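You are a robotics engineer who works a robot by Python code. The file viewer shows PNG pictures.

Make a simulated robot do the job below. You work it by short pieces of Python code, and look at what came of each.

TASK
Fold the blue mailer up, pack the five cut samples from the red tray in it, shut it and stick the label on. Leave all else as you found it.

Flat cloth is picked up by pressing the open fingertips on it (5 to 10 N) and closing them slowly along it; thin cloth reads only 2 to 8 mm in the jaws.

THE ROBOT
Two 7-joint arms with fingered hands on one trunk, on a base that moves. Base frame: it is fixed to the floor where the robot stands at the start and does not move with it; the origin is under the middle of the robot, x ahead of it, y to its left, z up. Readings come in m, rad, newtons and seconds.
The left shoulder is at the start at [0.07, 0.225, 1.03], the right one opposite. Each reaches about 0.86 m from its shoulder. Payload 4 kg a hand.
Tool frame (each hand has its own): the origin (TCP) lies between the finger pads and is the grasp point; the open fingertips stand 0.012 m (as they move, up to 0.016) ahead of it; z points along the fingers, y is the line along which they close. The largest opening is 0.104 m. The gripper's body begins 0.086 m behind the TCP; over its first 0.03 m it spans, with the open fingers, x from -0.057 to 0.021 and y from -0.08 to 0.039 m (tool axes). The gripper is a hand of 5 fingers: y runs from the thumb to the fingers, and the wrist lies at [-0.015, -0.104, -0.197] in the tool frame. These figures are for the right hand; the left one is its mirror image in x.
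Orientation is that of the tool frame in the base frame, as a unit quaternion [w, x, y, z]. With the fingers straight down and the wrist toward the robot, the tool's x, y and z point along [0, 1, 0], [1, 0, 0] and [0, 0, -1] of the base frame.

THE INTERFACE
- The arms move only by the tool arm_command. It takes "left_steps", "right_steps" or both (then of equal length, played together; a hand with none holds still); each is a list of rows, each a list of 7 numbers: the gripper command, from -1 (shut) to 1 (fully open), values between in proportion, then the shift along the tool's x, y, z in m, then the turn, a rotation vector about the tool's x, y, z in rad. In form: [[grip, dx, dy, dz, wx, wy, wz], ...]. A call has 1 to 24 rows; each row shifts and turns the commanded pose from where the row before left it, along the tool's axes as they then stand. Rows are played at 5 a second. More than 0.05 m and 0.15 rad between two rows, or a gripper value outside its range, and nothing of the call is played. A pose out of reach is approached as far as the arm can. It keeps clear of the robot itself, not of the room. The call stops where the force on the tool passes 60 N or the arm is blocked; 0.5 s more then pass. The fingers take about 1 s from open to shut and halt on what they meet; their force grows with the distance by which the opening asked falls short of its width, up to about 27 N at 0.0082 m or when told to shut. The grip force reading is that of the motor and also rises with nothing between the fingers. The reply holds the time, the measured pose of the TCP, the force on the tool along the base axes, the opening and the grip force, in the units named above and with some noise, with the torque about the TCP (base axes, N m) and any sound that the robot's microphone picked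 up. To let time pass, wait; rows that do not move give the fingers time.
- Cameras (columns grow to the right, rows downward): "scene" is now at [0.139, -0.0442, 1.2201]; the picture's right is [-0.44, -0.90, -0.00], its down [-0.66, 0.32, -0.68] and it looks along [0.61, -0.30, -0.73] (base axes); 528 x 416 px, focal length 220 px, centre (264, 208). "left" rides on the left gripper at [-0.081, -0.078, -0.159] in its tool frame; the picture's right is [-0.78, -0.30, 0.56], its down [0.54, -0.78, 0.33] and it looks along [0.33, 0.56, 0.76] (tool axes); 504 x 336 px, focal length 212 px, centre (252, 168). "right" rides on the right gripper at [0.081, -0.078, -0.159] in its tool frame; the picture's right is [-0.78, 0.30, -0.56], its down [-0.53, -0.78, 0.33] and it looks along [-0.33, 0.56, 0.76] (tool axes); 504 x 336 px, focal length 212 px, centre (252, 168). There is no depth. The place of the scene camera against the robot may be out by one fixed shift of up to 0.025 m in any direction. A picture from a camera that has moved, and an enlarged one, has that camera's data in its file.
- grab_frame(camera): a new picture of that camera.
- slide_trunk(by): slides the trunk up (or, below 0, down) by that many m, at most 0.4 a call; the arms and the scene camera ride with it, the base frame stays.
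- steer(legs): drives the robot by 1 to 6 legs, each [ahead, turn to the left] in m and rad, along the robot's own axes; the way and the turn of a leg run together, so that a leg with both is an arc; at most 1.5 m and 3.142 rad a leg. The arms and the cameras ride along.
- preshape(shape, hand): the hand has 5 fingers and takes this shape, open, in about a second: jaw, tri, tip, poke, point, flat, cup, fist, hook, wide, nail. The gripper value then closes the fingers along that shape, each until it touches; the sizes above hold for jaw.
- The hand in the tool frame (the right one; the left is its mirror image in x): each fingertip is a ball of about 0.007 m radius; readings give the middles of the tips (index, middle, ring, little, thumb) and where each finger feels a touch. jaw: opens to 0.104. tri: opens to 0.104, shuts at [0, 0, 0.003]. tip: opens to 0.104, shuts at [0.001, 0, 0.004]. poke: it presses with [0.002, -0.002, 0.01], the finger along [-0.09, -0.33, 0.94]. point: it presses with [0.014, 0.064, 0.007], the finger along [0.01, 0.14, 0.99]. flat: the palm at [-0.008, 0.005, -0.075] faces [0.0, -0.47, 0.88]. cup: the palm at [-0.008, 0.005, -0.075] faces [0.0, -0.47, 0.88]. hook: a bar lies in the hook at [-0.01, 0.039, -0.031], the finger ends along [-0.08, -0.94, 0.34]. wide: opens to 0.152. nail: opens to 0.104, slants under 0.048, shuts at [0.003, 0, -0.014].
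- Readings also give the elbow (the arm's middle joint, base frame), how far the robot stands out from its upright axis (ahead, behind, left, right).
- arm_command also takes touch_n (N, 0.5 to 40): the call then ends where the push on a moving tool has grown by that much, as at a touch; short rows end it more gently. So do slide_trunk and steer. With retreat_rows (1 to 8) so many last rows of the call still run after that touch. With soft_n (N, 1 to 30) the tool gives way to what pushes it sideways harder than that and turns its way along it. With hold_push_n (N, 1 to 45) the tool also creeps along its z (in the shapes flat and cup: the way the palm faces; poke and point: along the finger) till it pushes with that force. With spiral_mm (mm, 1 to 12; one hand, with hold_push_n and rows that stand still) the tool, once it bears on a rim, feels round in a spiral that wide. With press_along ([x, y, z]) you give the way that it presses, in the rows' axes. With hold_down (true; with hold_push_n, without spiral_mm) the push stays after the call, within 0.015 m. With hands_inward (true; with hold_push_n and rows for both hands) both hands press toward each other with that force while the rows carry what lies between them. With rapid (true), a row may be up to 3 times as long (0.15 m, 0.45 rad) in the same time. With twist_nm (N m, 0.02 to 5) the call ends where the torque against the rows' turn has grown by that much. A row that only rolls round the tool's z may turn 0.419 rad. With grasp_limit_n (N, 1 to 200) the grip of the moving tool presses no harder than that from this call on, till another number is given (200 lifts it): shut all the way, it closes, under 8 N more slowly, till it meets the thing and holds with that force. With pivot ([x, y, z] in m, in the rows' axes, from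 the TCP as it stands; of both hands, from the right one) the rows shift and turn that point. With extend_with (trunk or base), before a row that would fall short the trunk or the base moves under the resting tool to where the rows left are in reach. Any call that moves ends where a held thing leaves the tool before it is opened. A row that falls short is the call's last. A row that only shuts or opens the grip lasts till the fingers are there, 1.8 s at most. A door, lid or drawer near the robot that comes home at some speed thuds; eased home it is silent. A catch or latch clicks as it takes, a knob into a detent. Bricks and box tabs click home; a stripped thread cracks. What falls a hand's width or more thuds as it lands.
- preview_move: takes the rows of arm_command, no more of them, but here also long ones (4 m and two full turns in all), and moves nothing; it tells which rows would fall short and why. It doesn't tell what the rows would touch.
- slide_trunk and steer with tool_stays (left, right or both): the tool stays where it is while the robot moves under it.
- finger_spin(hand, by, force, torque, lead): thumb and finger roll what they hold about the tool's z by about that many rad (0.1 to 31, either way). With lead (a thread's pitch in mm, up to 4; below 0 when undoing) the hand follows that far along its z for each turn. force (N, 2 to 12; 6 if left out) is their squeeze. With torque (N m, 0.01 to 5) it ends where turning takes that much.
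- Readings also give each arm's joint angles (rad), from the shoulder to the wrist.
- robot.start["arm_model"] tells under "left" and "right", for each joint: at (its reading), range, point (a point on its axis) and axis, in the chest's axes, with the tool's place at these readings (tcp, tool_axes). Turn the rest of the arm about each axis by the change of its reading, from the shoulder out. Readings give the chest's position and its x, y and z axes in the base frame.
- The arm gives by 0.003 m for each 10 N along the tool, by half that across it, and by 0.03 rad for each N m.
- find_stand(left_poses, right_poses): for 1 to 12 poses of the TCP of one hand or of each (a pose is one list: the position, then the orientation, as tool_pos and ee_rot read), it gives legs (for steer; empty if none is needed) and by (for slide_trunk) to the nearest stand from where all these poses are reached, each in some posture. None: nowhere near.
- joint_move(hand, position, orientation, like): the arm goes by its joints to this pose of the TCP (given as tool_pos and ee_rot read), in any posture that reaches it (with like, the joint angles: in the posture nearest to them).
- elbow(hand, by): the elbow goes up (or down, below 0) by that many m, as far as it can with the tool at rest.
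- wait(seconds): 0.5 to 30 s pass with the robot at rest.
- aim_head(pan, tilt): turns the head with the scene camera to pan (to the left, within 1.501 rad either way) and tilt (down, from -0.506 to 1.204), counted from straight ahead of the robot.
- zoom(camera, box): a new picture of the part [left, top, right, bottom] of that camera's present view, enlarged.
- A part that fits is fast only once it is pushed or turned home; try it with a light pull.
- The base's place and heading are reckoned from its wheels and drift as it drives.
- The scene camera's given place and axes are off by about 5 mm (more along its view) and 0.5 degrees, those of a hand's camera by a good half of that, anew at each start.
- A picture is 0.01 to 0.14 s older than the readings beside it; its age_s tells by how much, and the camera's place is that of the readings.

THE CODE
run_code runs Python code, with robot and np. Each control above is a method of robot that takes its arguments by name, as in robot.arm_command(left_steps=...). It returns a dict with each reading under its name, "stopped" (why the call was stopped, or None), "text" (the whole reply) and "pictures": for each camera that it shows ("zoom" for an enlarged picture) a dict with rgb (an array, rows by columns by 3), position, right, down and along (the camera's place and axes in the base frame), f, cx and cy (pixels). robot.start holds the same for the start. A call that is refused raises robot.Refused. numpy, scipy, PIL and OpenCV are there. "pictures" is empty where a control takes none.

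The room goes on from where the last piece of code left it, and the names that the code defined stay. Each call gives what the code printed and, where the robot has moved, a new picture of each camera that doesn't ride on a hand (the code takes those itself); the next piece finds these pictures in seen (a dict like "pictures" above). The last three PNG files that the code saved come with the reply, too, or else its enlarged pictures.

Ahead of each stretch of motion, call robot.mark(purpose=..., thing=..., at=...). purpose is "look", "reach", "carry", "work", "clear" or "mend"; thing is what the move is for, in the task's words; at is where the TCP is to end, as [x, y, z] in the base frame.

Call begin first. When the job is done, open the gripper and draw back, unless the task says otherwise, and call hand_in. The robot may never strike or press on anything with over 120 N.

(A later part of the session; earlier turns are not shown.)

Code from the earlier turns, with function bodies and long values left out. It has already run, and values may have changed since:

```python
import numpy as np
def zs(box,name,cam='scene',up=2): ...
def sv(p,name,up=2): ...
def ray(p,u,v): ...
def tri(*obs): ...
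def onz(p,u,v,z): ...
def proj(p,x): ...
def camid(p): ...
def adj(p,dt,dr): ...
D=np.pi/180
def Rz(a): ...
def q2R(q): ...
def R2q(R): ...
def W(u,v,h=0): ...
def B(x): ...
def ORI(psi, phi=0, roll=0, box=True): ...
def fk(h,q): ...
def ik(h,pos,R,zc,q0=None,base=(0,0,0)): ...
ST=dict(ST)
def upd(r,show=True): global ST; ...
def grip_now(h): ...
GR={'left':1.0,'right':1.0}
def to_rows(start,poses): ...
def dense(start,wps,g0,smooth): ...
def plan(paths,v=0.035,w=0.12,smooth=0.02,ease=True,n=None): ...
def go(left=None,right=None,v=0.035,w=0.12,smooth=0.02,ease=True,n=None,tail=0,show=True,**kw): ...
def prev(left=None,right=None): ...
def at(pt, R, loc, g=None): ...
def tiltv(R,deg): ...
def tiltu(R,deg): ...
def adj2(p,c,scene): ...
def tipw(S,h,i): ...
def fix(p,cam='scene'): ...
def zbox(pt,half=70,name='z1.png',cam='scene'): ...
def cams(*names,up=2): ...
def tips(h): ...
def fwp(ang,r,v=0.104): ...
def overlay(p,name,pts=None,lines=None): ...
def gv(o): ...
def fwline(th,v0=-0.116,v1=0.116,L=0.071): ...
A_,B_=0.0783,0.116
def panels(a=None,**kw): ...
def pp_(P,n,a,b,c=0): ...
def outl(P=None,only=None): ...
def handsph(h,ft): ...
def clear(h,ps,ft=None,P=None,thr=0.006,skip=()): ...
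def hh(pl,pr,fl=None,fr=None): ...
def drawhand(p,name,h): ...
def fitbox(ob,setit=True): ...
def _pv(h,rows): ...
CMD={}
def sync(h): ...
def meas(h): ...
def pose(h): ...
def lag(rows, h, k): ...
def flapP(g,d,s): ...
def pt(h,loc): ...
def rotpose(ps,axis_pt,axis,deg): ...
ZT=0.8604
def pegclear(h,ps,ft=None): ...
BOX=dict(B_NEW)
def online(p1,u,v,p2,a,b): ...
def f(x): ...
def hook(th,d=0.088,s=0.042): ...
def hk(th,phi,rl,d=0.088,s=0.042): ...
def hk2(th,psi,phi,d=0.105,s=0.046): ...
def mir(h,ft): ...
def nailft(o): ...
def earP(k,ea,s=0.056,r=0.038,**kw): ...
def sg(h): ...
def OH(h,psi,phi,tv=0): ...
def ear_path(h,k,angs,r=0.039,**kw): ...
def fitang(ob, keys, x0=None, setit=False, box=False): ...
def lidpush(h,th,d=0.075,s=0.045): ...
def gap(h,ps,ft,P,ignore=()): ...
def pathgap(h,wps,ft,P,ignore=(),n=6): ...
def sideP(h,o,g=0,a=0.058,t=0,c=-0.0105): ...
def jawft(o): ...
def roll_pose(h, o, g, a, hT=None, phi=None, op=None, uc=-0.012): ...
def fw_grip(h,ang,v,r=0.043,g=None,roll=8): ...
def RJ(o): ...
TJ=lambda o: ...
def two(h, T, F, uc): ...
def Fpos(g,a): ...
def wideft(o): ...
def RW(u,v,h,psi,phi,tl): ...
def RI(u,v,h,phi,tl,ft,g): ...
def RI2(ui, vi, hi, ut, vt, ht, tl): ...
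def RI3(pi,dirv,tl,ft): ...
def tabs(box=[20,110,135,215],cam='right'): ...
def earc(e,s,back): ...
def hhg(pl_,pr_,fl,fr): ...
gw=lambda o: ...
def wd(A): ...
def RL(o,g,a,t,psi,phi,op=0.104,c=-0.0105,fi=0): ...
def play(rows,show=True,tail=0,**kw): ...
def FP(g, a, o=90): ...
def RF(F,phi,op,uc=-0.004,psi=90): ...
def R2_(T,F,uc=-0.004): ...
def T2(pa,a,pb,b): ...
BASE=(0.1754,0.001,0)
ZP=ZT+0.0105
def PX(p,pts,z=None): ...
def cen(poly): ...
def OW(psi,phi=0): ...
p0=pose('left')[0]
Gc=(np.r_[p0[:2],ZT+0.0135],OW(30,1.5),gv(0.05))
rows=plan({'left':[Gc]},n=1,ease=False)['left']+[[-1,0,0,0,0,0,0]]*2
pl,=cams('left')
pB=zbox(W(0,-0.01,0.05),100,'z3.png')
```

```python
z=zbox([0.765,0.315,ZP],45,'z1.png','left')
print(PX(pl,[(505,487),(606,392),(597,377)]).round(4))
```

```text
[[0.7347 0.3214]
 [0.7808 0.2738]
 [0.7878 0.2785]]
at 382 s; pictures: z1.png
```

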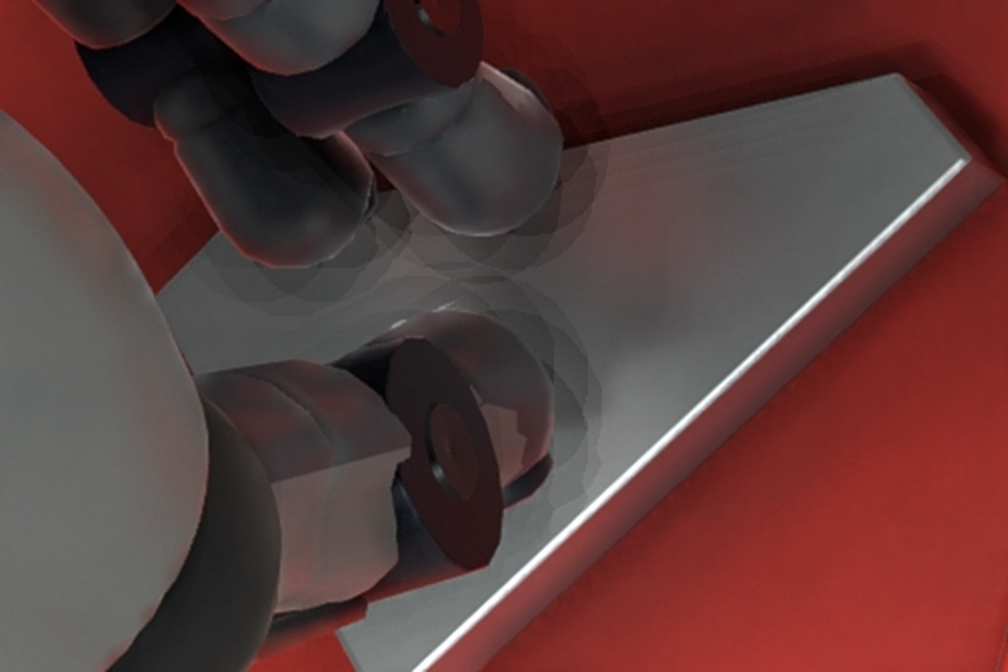

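```python
GR['left']=gv(0.0135);c=np.array([0.7643,0.3155])
r=go(left=[(np.r_[c,ZT+0.031],OW(28,0.5),gv(0.051))],n=3,tail=1,show=False);print(ST['left_opening'])
r=go(left=[(np.r_[c,ZT+0.0165],OW(28,0.5),gv(0.051))],n=2,show=False)
r=play({'left':[[gv(0.051),0,0,0,0,0,0]]+[[-1,0,0,0,0,0,0]]*5},grasp_limit_n=12,hold_push_n=3.5)
print(ST['left_fingertips'],meas('left')[0][2]-ZT)
z=zbox([0.765,0.315,ZP],45,'z1.png','left')
```

```text
0.0492
t 386.8 stopped: None
  left box [0.0705 0.4959 0.0143] F [0.0, -1.9, 4.5] T [-0.09, 0.08, 0.03] op 0.0294 ff 12.1 q [ 1.65  0.89 -2.11  1.73  0.79 -1.05  1.7 ]
  right box [ 0.0172 -0.2024  0.1466] F [-0.2, 0.1, -1.1] T [0.0, 0.0, -0.04] op 0.0692 ff 0.2 q [ 1.65  1.63 -1.87  1.74 -0.42  1.06  1.55]
   > left_mean force: [-0.54, -0.43, 2.81]
   > left_touch: [[-0.0068, 0.0126, 0.0044], [0.0102, 0.0189, 0.0041], -, -, [0.0009, -0.022, 0.0046]]
   > right_mean force: [0.05, 0.03, -0.19]
   > left joints allow a turn about the tool's z of: [0.698, -2.269]
[[-0.0088, 0.0172, 0.0035], [0.0094, 0.0216, 0.0027], [0.0237, -0.0082, -0.0615], [0.0358, -0.0075, -0.0683], [0.0, -0.0255, 0.0026]] 0.017299999999999982
at 387 s; pictures: scene, z1.png
```

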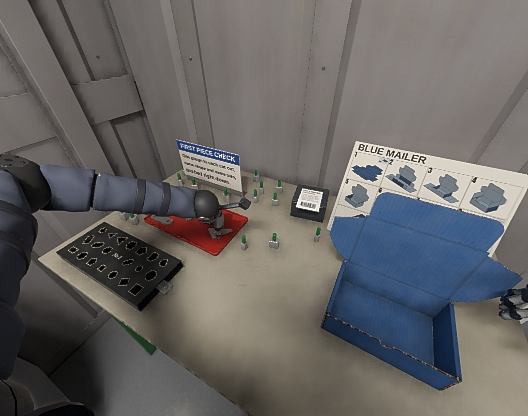

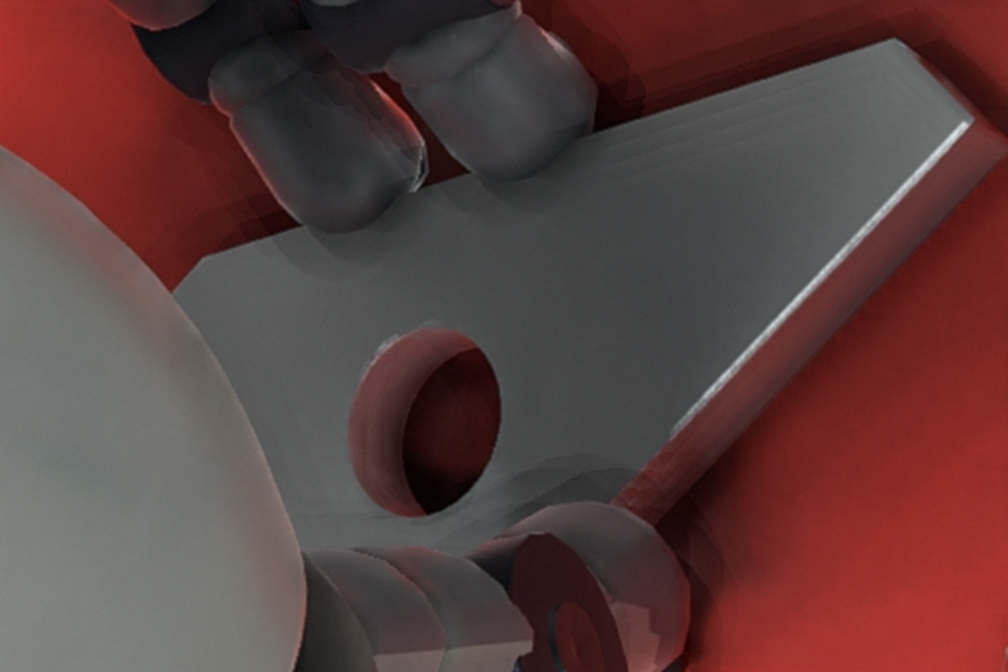

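```python
fitbox([(pB,192,487,(-A_-0.0015,B_+0.002,-0.0015)),(pB,820,818,(-A_-0.0015,-B_-0.002,-0.0015)),(pB,781,433,(A_-0.0015,-0.110,0)),(pB,227,418,(-A_,0.1145,0.071)),(pB,920,762,(-A_,-0.1145,0.071))])
BOX['o']=BOX['o']+[-0.0055,0.002,0]
robot.mark(purpose='carry',thing='triangular cut sample',at=W(-0.005,0.045,0.014).round(3).tolist())
p0=meas('left')[0]
r=go(left=[(np.r_[p0[:2],ZT+0.05],OW(28,0.5),-1)],n=5,tail=0)
pl,=cams('left')
```

```text
shift mm [  3.8 -14.2] turn -2.04 res [ 0.   1.5 -1.3  3.   0.6 -2.1  2.3 -1.2 -1.  -1.2]
[ 0.61375826 -0.17421129  0.86335028] -12.038493950408506
t 388.0 stopped: stopped in row 4 (left hand): the held thing left the tool; the commanded pose is now the measured one
  left box [0.0523 0.5101 0.0284] F [1.1, 0.9, -0.3] T [-0.01, 0.01, 0.03] op 0.0086 ff 0.1 q [ 1.67  0.9  -2.08  1.75  0.82 -1.08  1.67]
  right box [ 0.0242 -0.1875  0.1463] F [-0.3, 0.5, -0.3] T [-0.01, 0.02, 0.0] op 0.0692 ff 0.0 q [ 1.65  1.63 -1.87  1.74 -0.42  1.06  1.55]
   > left joints allow a turn about the tool's z of: [0.698, -2.269]
   > stopped in row 4 (left hand): the held thing left the tool; the commanded pose is now the measured one
at 388 s; pictures: scene, left.png
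```

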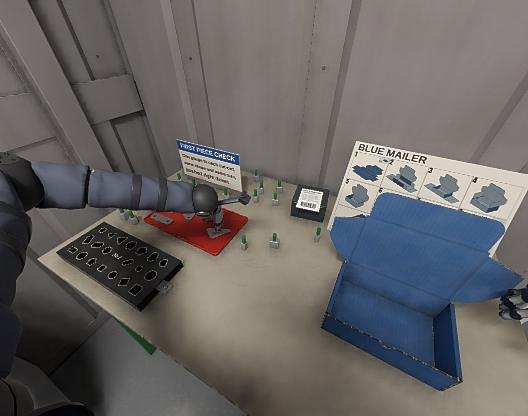

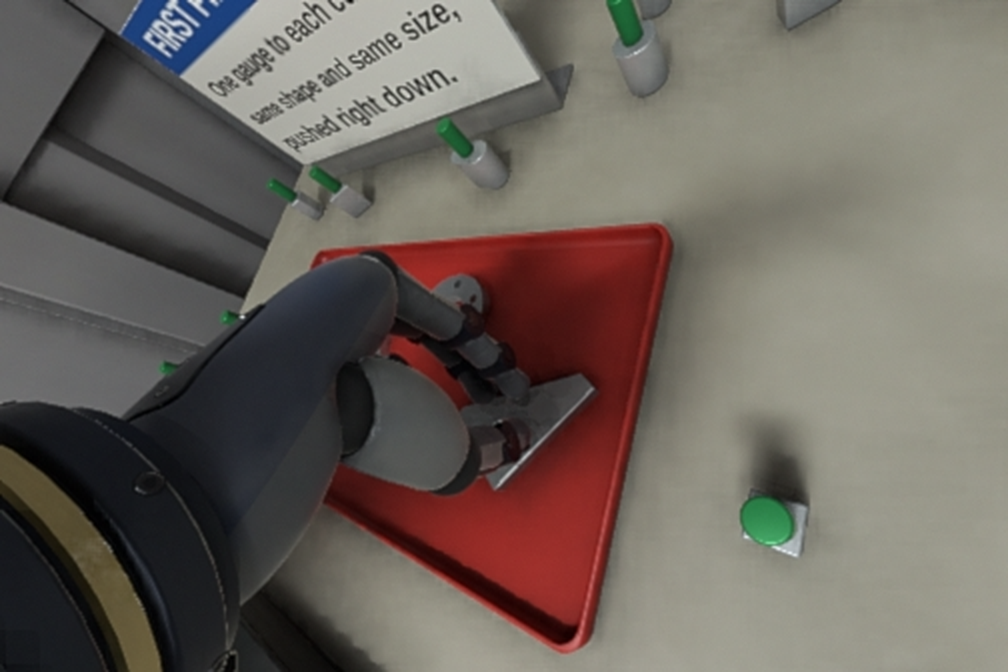

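```python
print(PX(pl,[(495,489),(594,389),(583,374)]).round(4))
robot.mark(purpose='mend',thing='triangular cut sample',at=[0.764,0.316,round(ZT,3)])
r=upd(robot.preshape(shape='nail',hand='left'),False);GR['left']=1.0;CMD.pop('left',None)
pl,=cams('left');zt=zbox([0.765,0.315,ZP],50,'z2.png','left')
r=play({'left':[[gv(0.045),0,0,0,0,0,0]]},grasp_limit_n=5)
print(ST['left_fingertips'])
z=zbox([0.765,0.315,ZP+0.02],70,'z1.png','left');z=zbox([0.76,0.315,ZP+0.02],28,'z3.png')
```

```text
[[0.7306 0.3307]
 [0.7788 0.2815]
 [0.7862 0.2874]]
t 391.1 stopped: None
  left box [0.0519 0.5101 0.0287] F [0.4, 0.1, 1.6] T [0.02, 0.04, -0.02] op 0.0439 ff 0.0 q [ 1.67  0.9  -2.08  1.75  0.82 -1.08  1.67]
  right box [ 0.0238 -0.1877  0.1463] F [0.4, -1.3, 1.0] T [-0.01, -0.02, -0.02] op 0.0692 ff 0.0 q [ 1.65  1.63 -1.87  1.74 -0.42  1.06  1.55]
   > left_mean force: [0.01, 0.05, 0.2]
   > right_mean force: [-0.05, 0.1, 0.08]
   > left joints allow a turn about the tool's z of: [0.698, -2.269]
[[-0.0014, 0.0286, -0.0136], [0.0089, -0.0039, -0.0475], [0.0258, -0.0077, -0.0555], [0.0358, -0.0082, -0.0635], [-0.0013, -0.0303, -0.0148]]
at 391 s; pictures: scene, z2.png, z1.png, z3.png
```

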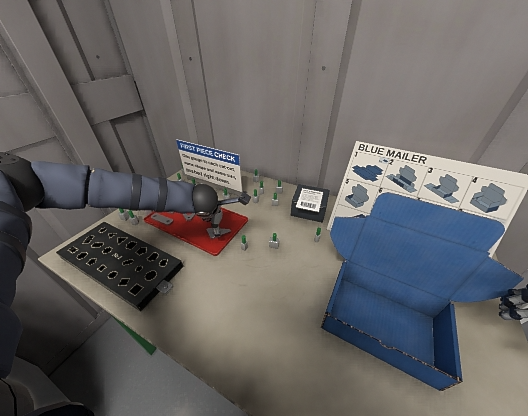

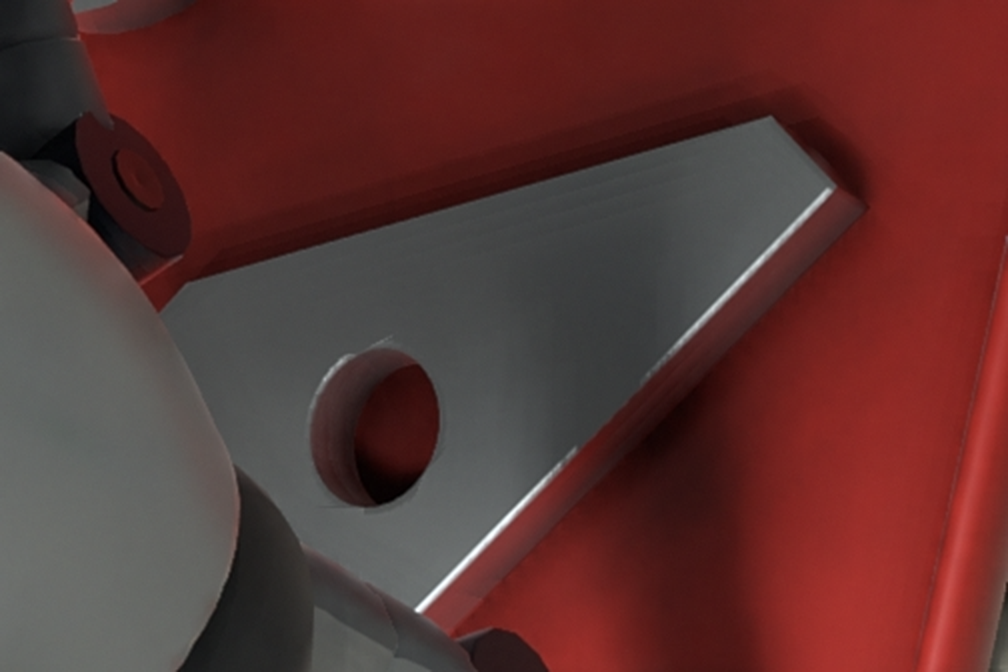

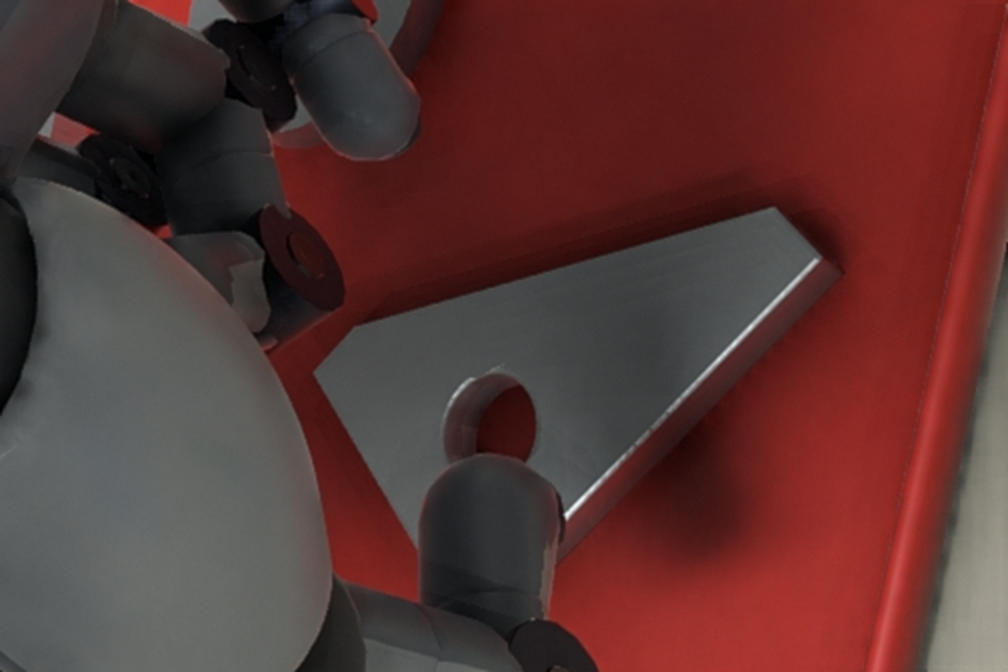

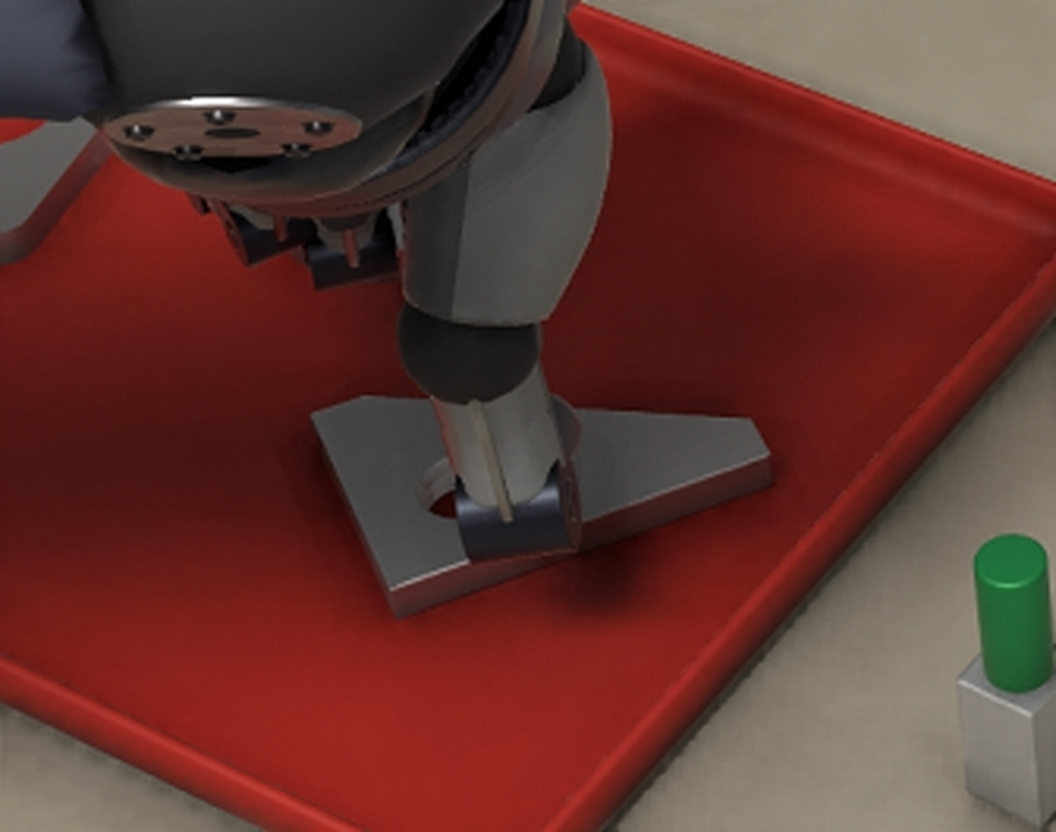

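```python
ZP=ZT+0.012
T=PX(z,[(391,586),(771,454),(752,418),(362,395),(312,415)]);Tl=PX(zt,[(834,187),(772,116),(187,282)]);print(T.round(4),Tl.round(4))
T=T+(Tl-T[1:4]).mean(0);print(cen(T),[round(np.arctan2(*(T[b]-T[a])[::-1])/D,1) for a,b in((0,1),(3,2))],np.arctan2(*(Tl[1]-Tl[2])[::-1])/D)
hd=(np.arctan2(*(T[1]-T[0])[::-1])+np.arctan2(*(Tl[1]-Tl[2])[::-1]))/2/D+90
ex=np.array([np.cos((hd+90)*D),np.sin((hd+90)*D)]);ey=np.array([np.cos(hd*D),np.sin(hd*D)])
c=cen(T)-0.002*ex
def hit(a,b):
    t=np.linalg.solve(np.c_[ey,a-b],a-c);return t[0]
y0,y1=hit(T[0],T[1]),hit(T[3],T[2]);c=c+ey*(y0+y1)/2;print(hd,c,y1-y0)
ft=np.array(ST['left_fingertips']);mid=(ft[0]+ft[4])/2
def NP(c,hd,h,g):return at(np.r_[c,ZT+h],OW(hd),mid,g)
g=gv(0.046)
r=go(left=[NP(c,hd,0.028,g),NP(c,hd,0.0155,g)],n=5,smooth=0.005,show=False)
print(ST['left_contact_force'],ST.get('left_touch'))
r=play({'left':[[g,0,0,0,0,0,0]]*4},hold_push_n=3)
print([(tipw(ST,'left',i)[2]-ZT).round(4) for i in(0,4)],ST['left_fingertips'])
z1=zbox([0.76,0.32,ZP],55,'z1.png','left');z3=zbox([0.75,0.31,ZP],25,'z3.png')
```

```text
[[0.7318 0.3327]
 [0.7804 0.2828]
 [0.7877 0.2897]
 [0.7722 0.3598]
 [0.7649 0.366 ]] [[0.779  0.2811]
 [0.7861 0.2876]
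 [0.7711 0.3563]]
[0.76218169 0.323461  ] [np.float64(-45.7), np.float64(-77.5)] -77.73164519430647
28.2615328219825 [0.76209566 0.32114407] 0.033975753513999875
[-0.3, -0.1, -1.0] [[-0.0068, 0.0126, 0.0044], [0.0102, 0.0189, 0.0041], None, None, [0.0009, -0.022, 0.0046]]
t 393.7 stopped: None
  left box [ 0.0465  0.5163 -0.0062] F [0.2, 0.2, 1.6] T [-0.04, 0.02, -0.02] op 0.0445 ff 0.0 q [ 1.59  0.9  -2.09  1.7   0.76 -1.03  1.7 ]
  right box [ 0.0235 -0.1878  0.1461] F [-0.5, 0.0, -0.1] T [-0.02, -0.03, -0.03] op 0.0692 ff 0.1 q [ 1.65  1.63 -1.87  1.74 -0.42  1.06  1.55]
   > left_mean force: [0.04, -0.14, 0.28]
   > left_touch: [-, -, -, -, [0.0027, -0.0249, -0.0064]]
   > right_mean force: [0.04, 0.15, -0.12]
   > left joints allow a turn about the tool's z of: [0.698, -2.443]
[np.float64(0.0103), np.float64(0.0114)] [[-0.0009, 0.0305, -0.0134], [0.0089, -0.0039, -0.0475], [0.0244, -0.0075, -0.0554], [0.0358, -0.0079, -0.062], [-0.001, -0.0318, -0.0147]]
at 394 s; pictures: scene, z1.png, z3.png
```

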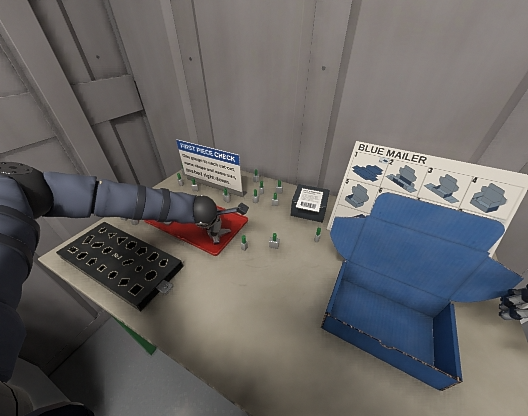

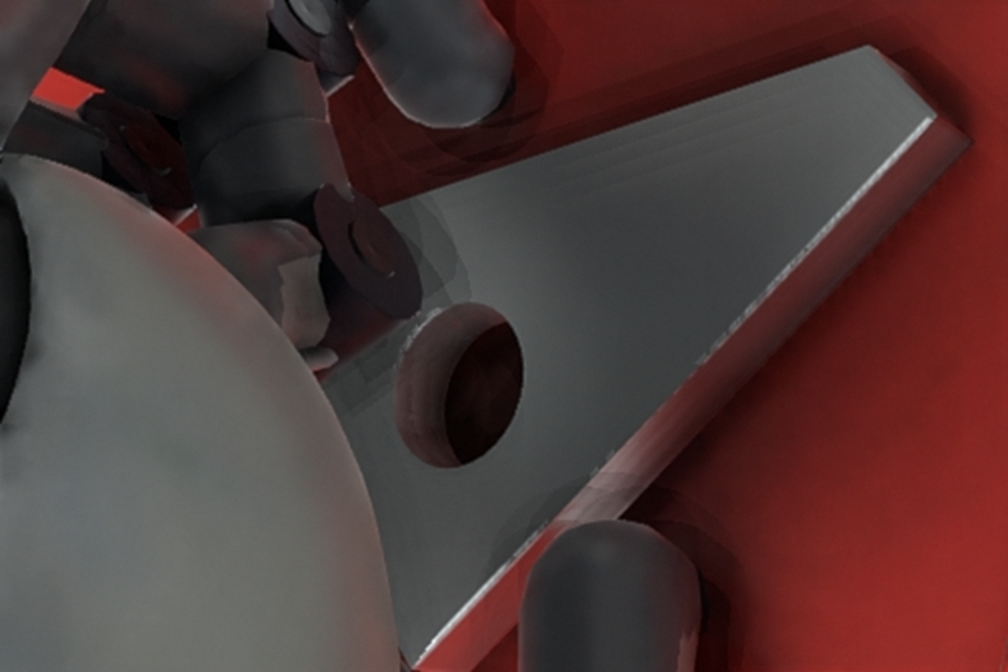

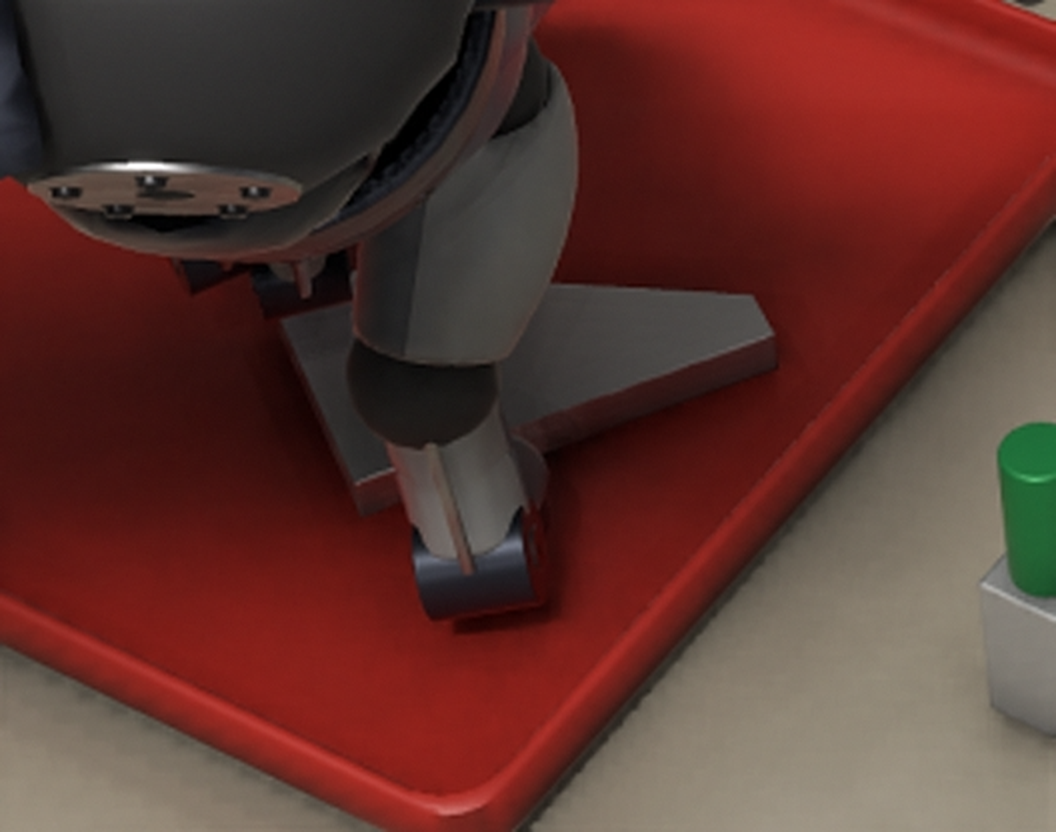

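```python
r=play({'left':[[g,0,0,0,0,0,0]]*2+[[-1,0,0,0,0,0,0]]*7},grasp_limit_n=6,hold_push_n=3)
print([(tipw(ST,'left',i)[2]-ZT).round(4) for i in(0,4)],ST['left_fingertips'])
z1=zbox([0.76,0.32,ZP],55,'z1.png','left');z3=zbox([0.75,0.31,ZP],25,'z3.png')
```

```text
t 396.0 stopped: None
  left box [ 0.0457  0.5148 -0.0073] F [-1.3, -0.1, 3.0] T [-0.01, -0.01, 0.0] op 0.0315 ff 6.3 q [ 1.59  0.9  -2.09  1.71  0.76 -1.03  1.7 ]
  right box [ 0.0231 -0.1879  0.1462] F [0.0, 0.4, 0.8] T [0.0, 0.0, 0.01] op 0.0692 ff 0.1 q [ 1.65  1.63 -1.87  1.74 -0.42  1.06  1.55]
   > left_mean force: [-0.13, 0.19, 2.53]
   > left_touch: [[-0.0003, 0.0164, -0.0089], -, -, -, [0.0008, -0.0178, -0.0087]]
   > right_mean force: [-0.09, -0.05, -0.16]
   > left joints allow a turn about the tool's z of: [0.698, -2.443]
[np.float64(0.0101), np.float64(0.0108)] [[-0.0022, 0.0217, -0.0143], [0.0092, -0.0035, -0.0562], [0.0251, -0.0068, -0.0624], [0.0358, -0.0072, -0.069], [-0.002, -0.0254, -0.0152]]
at 396 s; pictures: scene, z1.png, z3.png
```

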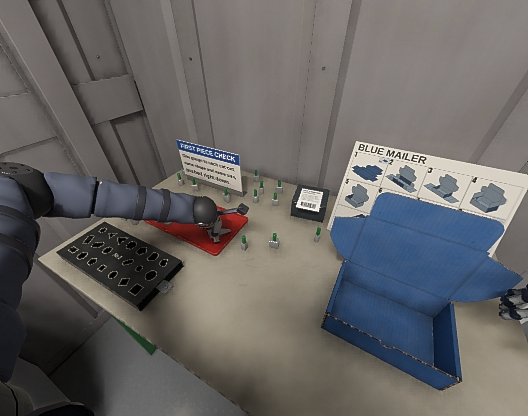

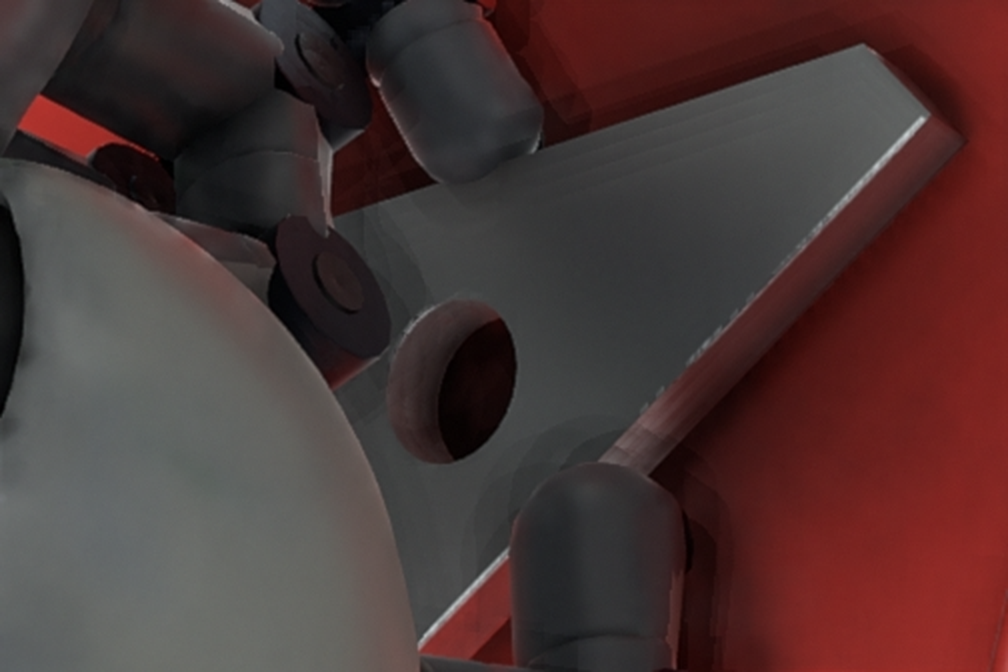

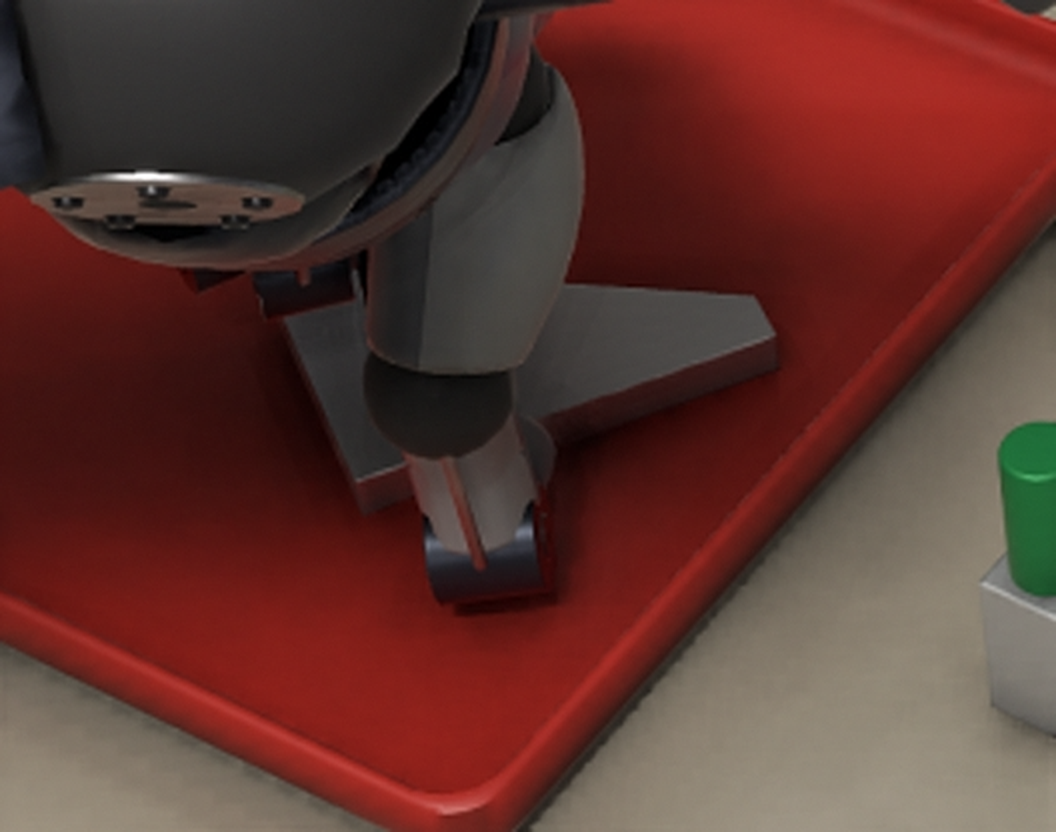

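```python
robot.mark(purpose='carry',thing='triangular cut sample',at=W(-0.005,0.045,0.0).round(3).tolist())
r=play({'left':[[-1,0,0,-0.004,0,0,0],[-1,0,0,-0.006,0,0,0]]+[[-1,0,0,-0.008,0,0,0]]*3})
print(ST['left_fingertips'])
z1=zbox([0.76,0.32,ZP+0.03],65,'z1.png','left');z3=zbox([0.75,0.31,ZP+0.02],30,'z3.png')
```

```text
t 397.5 stopped: stopped in row 5 (left hand): the held thing left the tool; the commanded pose is now the measured one
  left box [0.0476 0.5156 0.0154] F [-0.2, 0.0, -0.1] T [-0.02, 0.04, 0.01] op 0.0198 ff 0.0 q [ 1.62  0.92 -2.06  1.74  0.8  -1.07  1.66]
  right box [ 0.0239 -0.1875  0.146 ] F [0.1, -0.5, -0.5] T [0.02, 0.0, 0.0] op 0.0692 ff 0.1 q [ 1.65  1.63 -1.87  1.74 -0.42  1.06  1.55]
   > left joints allow a turn about the tool's z of: [0.698, -2.269]
   > stopped in row 5 (left hand): the held thing left the tool; the commanded pose is now the measured one
[[-0.0035, 0.0144, -0.014], [0.0097, -0.0042, -0.0476], [0.0251, -0.0076, -0.0562], [0.036, -0.0087, -0.0622], [-0.0019, -0.0192, -0.0154]]
at 398 s; pictures: scene, z1.png, z3.png
```

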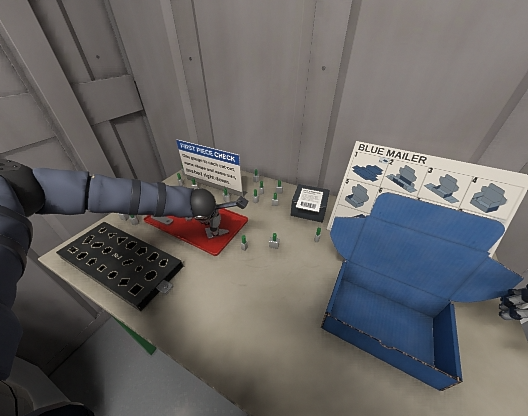

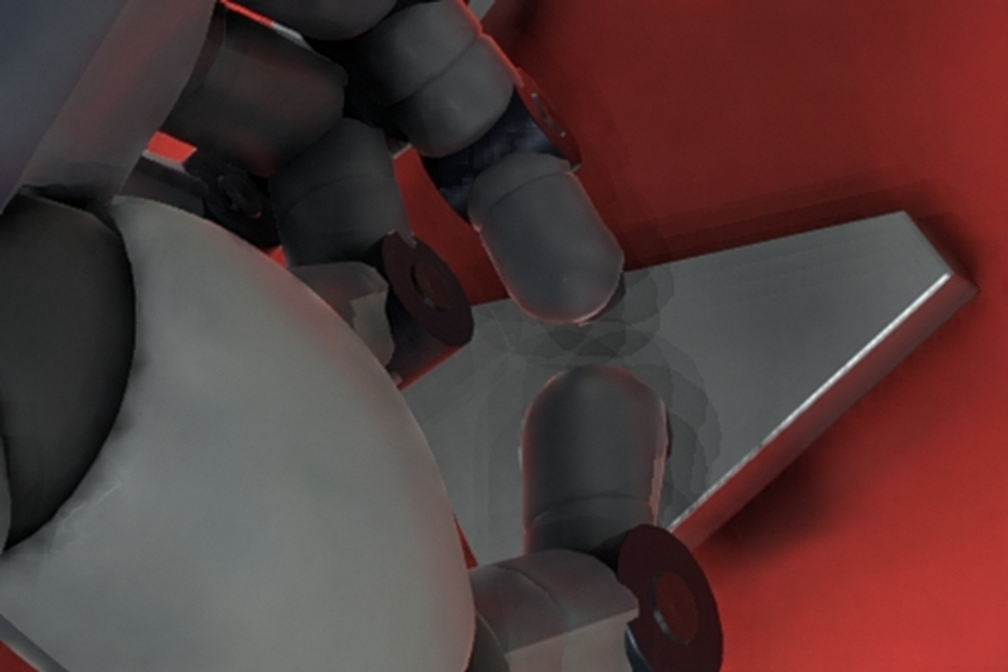

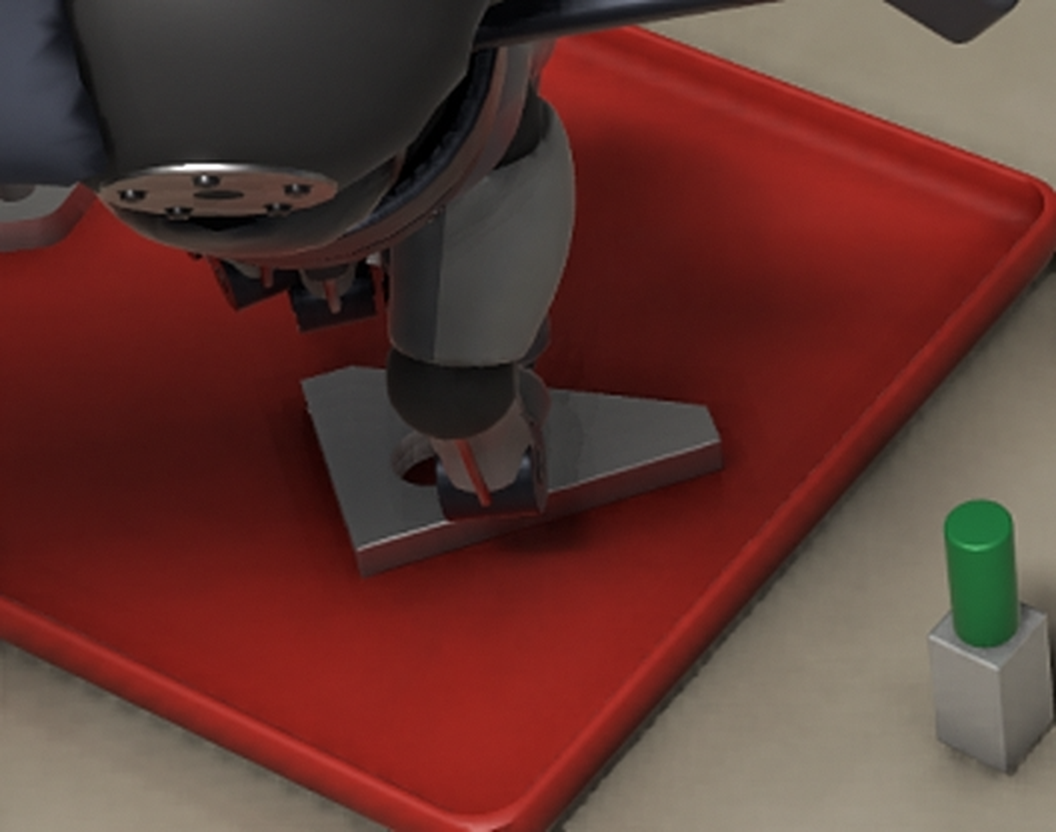

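```python
Tn=PX(z3,[(359,548),(720,441),(707,406),(352,367),(302,383)]);Tl=PX(z1,[(952,273),(904,211)]);print(Tl.round(4),(Tl-Tn[1:3]).round(4))
Tn=Tn+(Tl-Tn[1:3]).mean(0);print(Tn.round(4),cen(Tn).round(4),cen(T).round(4),[round(np.arctan2(*(Tn[b]-Tn[a])[::-1])/D,1) for a,b in((0,1),(3,2))])
pl,=cams('left')
zr=zbox([0.79,0.262,ZT+0.008],30,'z1.png','left')
zs_=zbox([0.735,0.33,ZT+0.008],9,'z2.png')
```

```text
[[0.7734 0.2838]
 [0.7809 0.29  ]] [[-0.0012 -0.0036]
 [-0.0015 -0.0037]]
[[0.7283 0.3364]
 [0.7733 0.2838]
 [0.7811 0.29  ]
 [0.7704 0.3604]
 [0.7636 0.3676]] [0.7595 0.3276] [0.7622 0.3235] [np.float64(-49.5), np.float64(-81.4)]
at 398 s; pictures: left.png, z1.png, z2.png
```

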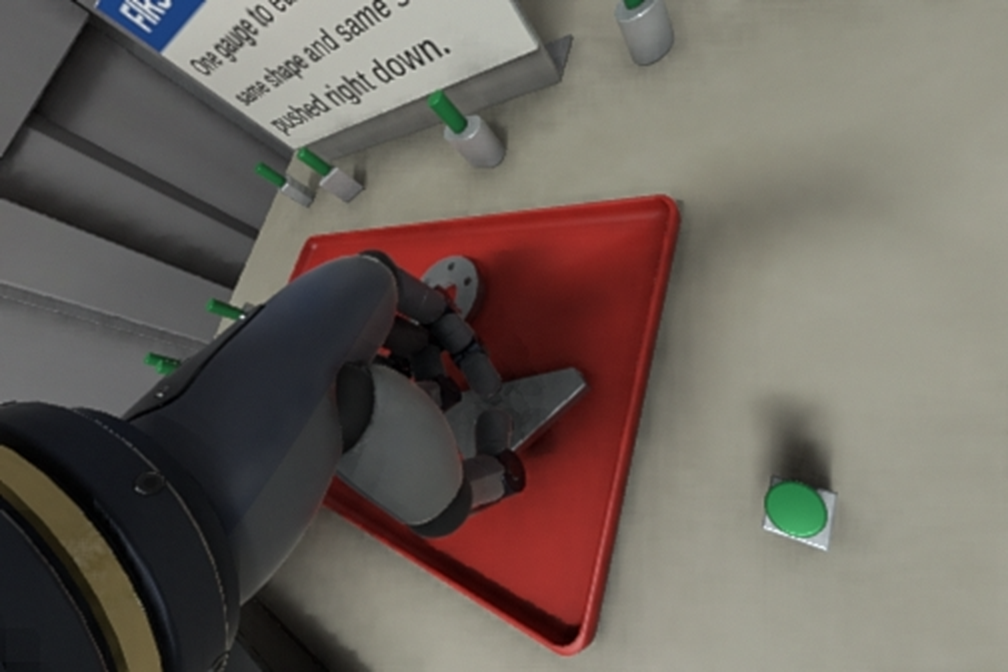

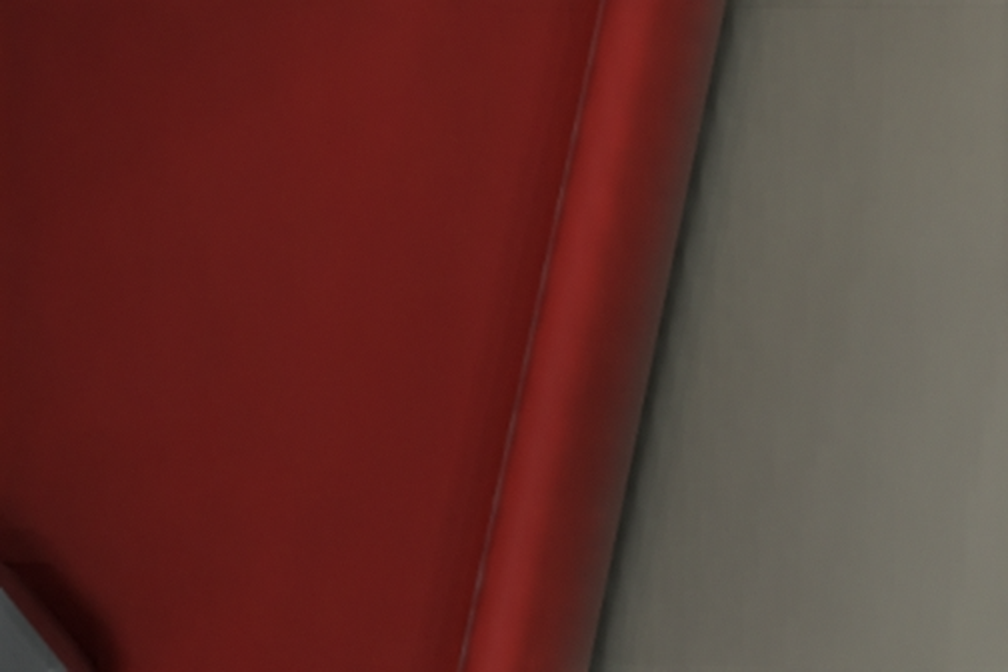

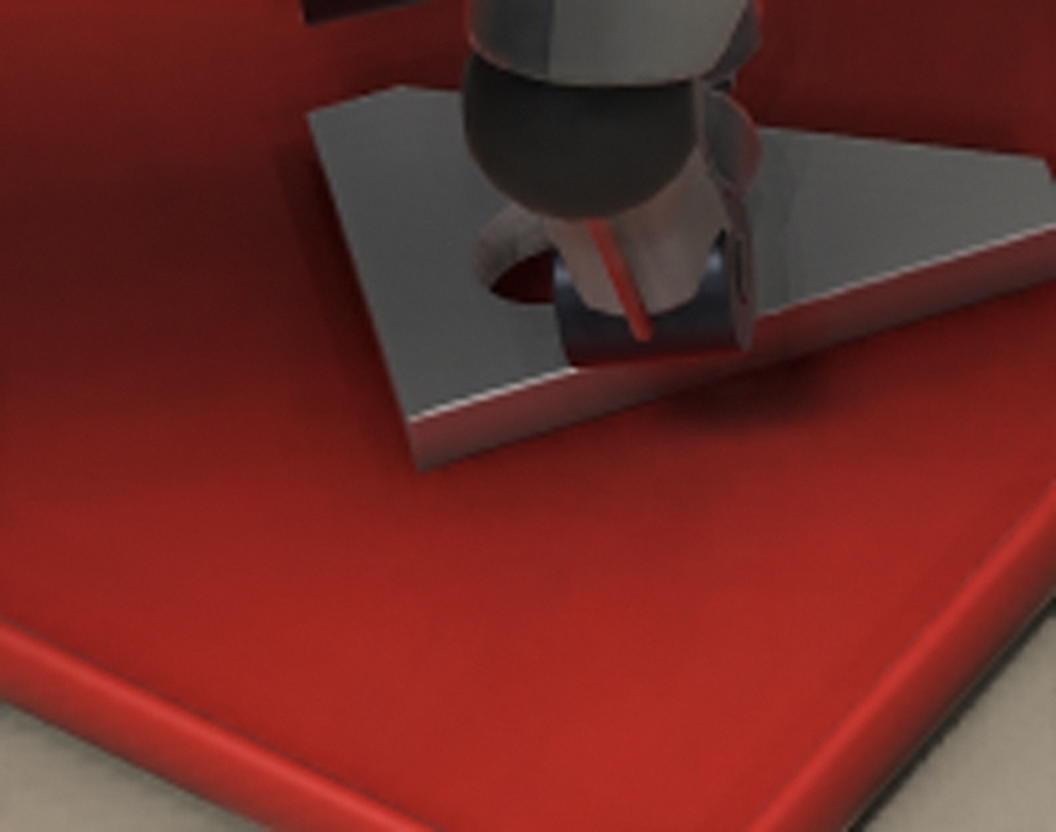

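```python
print(PX(zr,[(600,0),(462,672)],ZT+0.010).round(4))
X=onz(zs_,408/2,422/2,ZP);print([(d,(proj(zs_,X-[0,0,d])*2).round()) for d in(0.006,0.007,0.008,0.009)],'target 419,470')
tipc=(Tn[1]+Tn[2])/2;e=(Tn[4]-Tn[0])/np.linalg.norm(Tn[4]-Tn[0]);fm=Tn[0]+0.015*e
hd=np.arctan2(*(fm-tipc)[::-1])/D;c=(fm+tipc)/2;print(hd,c,np.linalg.norm(fm-tipc))
GR['left']=gv(0.02)
A=(np.r_[c,ZT+0.055],OW(hd),gv(0.06))
prev(left=[(meas('left')[0]+[0,0,0.02],OW(45)),(A[0],OW(85)),A,(np.r_[c,ZT+0.015],OW(hd))])
for hb,v in((80,-0.02),(60,-0.03),(45,-0.04),(-80,0.02),(-60,0.03)):
    print(hb,ik('left',W(-0.005,v,0.014),ORI(hb,0),1.206,ST['left_joint angles'],BASE)[:3])
```

```text
[[0.8073 0.2573]
 [0.773  0.2641]]
[(0.006, array([418., 462.])), (0.007, array([419., 468.])), (0.008, array([421., 475.])), (0.009, array([422., 481.]))] target 419,470
122.3659558965447 [0.75834455 0.31658454] 0.07035609755059125
every row is in reach
left fingertips at the last pose, as now bent (base frame): [[0.758, 0.324, 0.889], [0.753, 0.309, 0.924], [0.741, 0.298, 0.931], [0.732, 0.291, 0.938], [0.767, 0.307, 0.891]]
80 (array([ 1.20182991, -0.40143   , -1.59395601,  1.15826203,  0.93107396,
       -2.00713   ,  2.67602712]), np.float64(10.612831162244566), np.float64(2.220446049250313e-16))
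60 (array([ 1.13108411, -0.40143   , -1.57181659,  1.23013484,  0.68335869,
       -1.99037961,  2.34515552]), np.float64(7.396870281687682), np.float64(5.6710192097853e-13))
45 (array([ 1.09943271, -0.40143   , -1.57202943,  1.26949146,  0.5571469 ,
       -1.93253276,  2.11149201]), np.float64(4.632932247551601), np.float64(1.797739734854531e-11))
-80 (array([ 1.10453312,  0.13387221, -1.40665372,  1.54055505,  1.28441131,
       -1.0215387 , -0.30017309]), np.float64(0.0037845317317007333), np.float64(0.5353022109782071))
-60 (array([ 1.07672865,  0.18340037, -1.42338695,  1.68966229,  0.96150056,
       -1.03642875,  0.21829574]), np.float64(0.0030488362944493747), np.float64(0.5848303738169218))
at 398 s; pictures: scene
```

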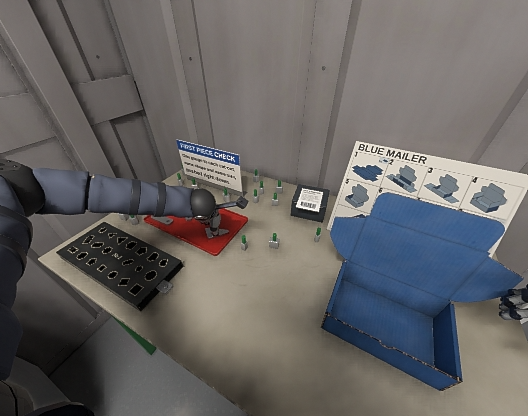

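```python
ZP=ZT+0.011
fm=Tn[0]+0.0135*e;hd=np.arctan2(*(fm-tipc)[::-1])/D;c=(fm+tipc)/2
robot.mark(purpose='mend',thing='triangular cut sample',at=[round(c[0],3),round(c[1],3),round(ZT+0.015,3)])
m0=meas('left')
r=go(left=[(m0[0]+[0,0,0.02],OW(48),gv(0.045)),(np.r_[c,ZT+0.042],OW(85),gv(0.07)),(np.r_[c,ZT+0.042],OW(hd),gv(0.09))],w=0.14,show=False)
r=upd(robot.preshape(shape='tri',hand='left'),False);GR['left']=1.0;CMD.pop('left',None)
r=go(left=[(np.r_[c,ZT+0.027],OW(hd),gv(0.082))],n=3,tail=1,grasp_limit_n=10)
print(ST['left_fingertips'])
pl,=cams('left');zt=zbox(np.r_[c,ZP],85,'z1.png','left');overlay(zt,'z1.png',pts=[np.r_[x,ZP] for x in Tn]+[np.r_[tipw(ST,'left',i)[:2],ZP] for i in(0,1,4)])
z3=zbox(np.r_[c,ZP],28,'z3.png');overlay(z3,'z3.png',pts=[np.r_[x,ZP] for x in Tn])
```

```text
t 404.4 stopped: None
  left box [0.0446 0.5081 0.0244] F [0.5, 0.5, -0.4] T [0.0, 0.0, -0.04] op 0.0854 ff 0.0 q [ 1.46  0.49 -1.79  1.05  1.36 -1.87  2.72]
  right box [ 0.0237 -0.1877  0.146 ] F [-0.4, -0.5, 0.0] T [0.01, 0.01, -0.02] op 0.0692 ff 0.1 q [ 1.64  1.63 -1.88  1.74 -0.42  1.06  1.55]
   > left joints allow a turn about the tool's z of: [2.443, -0.524]
[[-0.0079, 0.0511, 0.0049], [0.0091, 0.0487, 0.0032], [0.0246, -0.0079, -0.0553], [0.036, -0.0087, -0.0622], [0.0003, -0.0461, 0.0043]]
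at 404 s; pictures: scene, left.png, z1.png, z3.png
```

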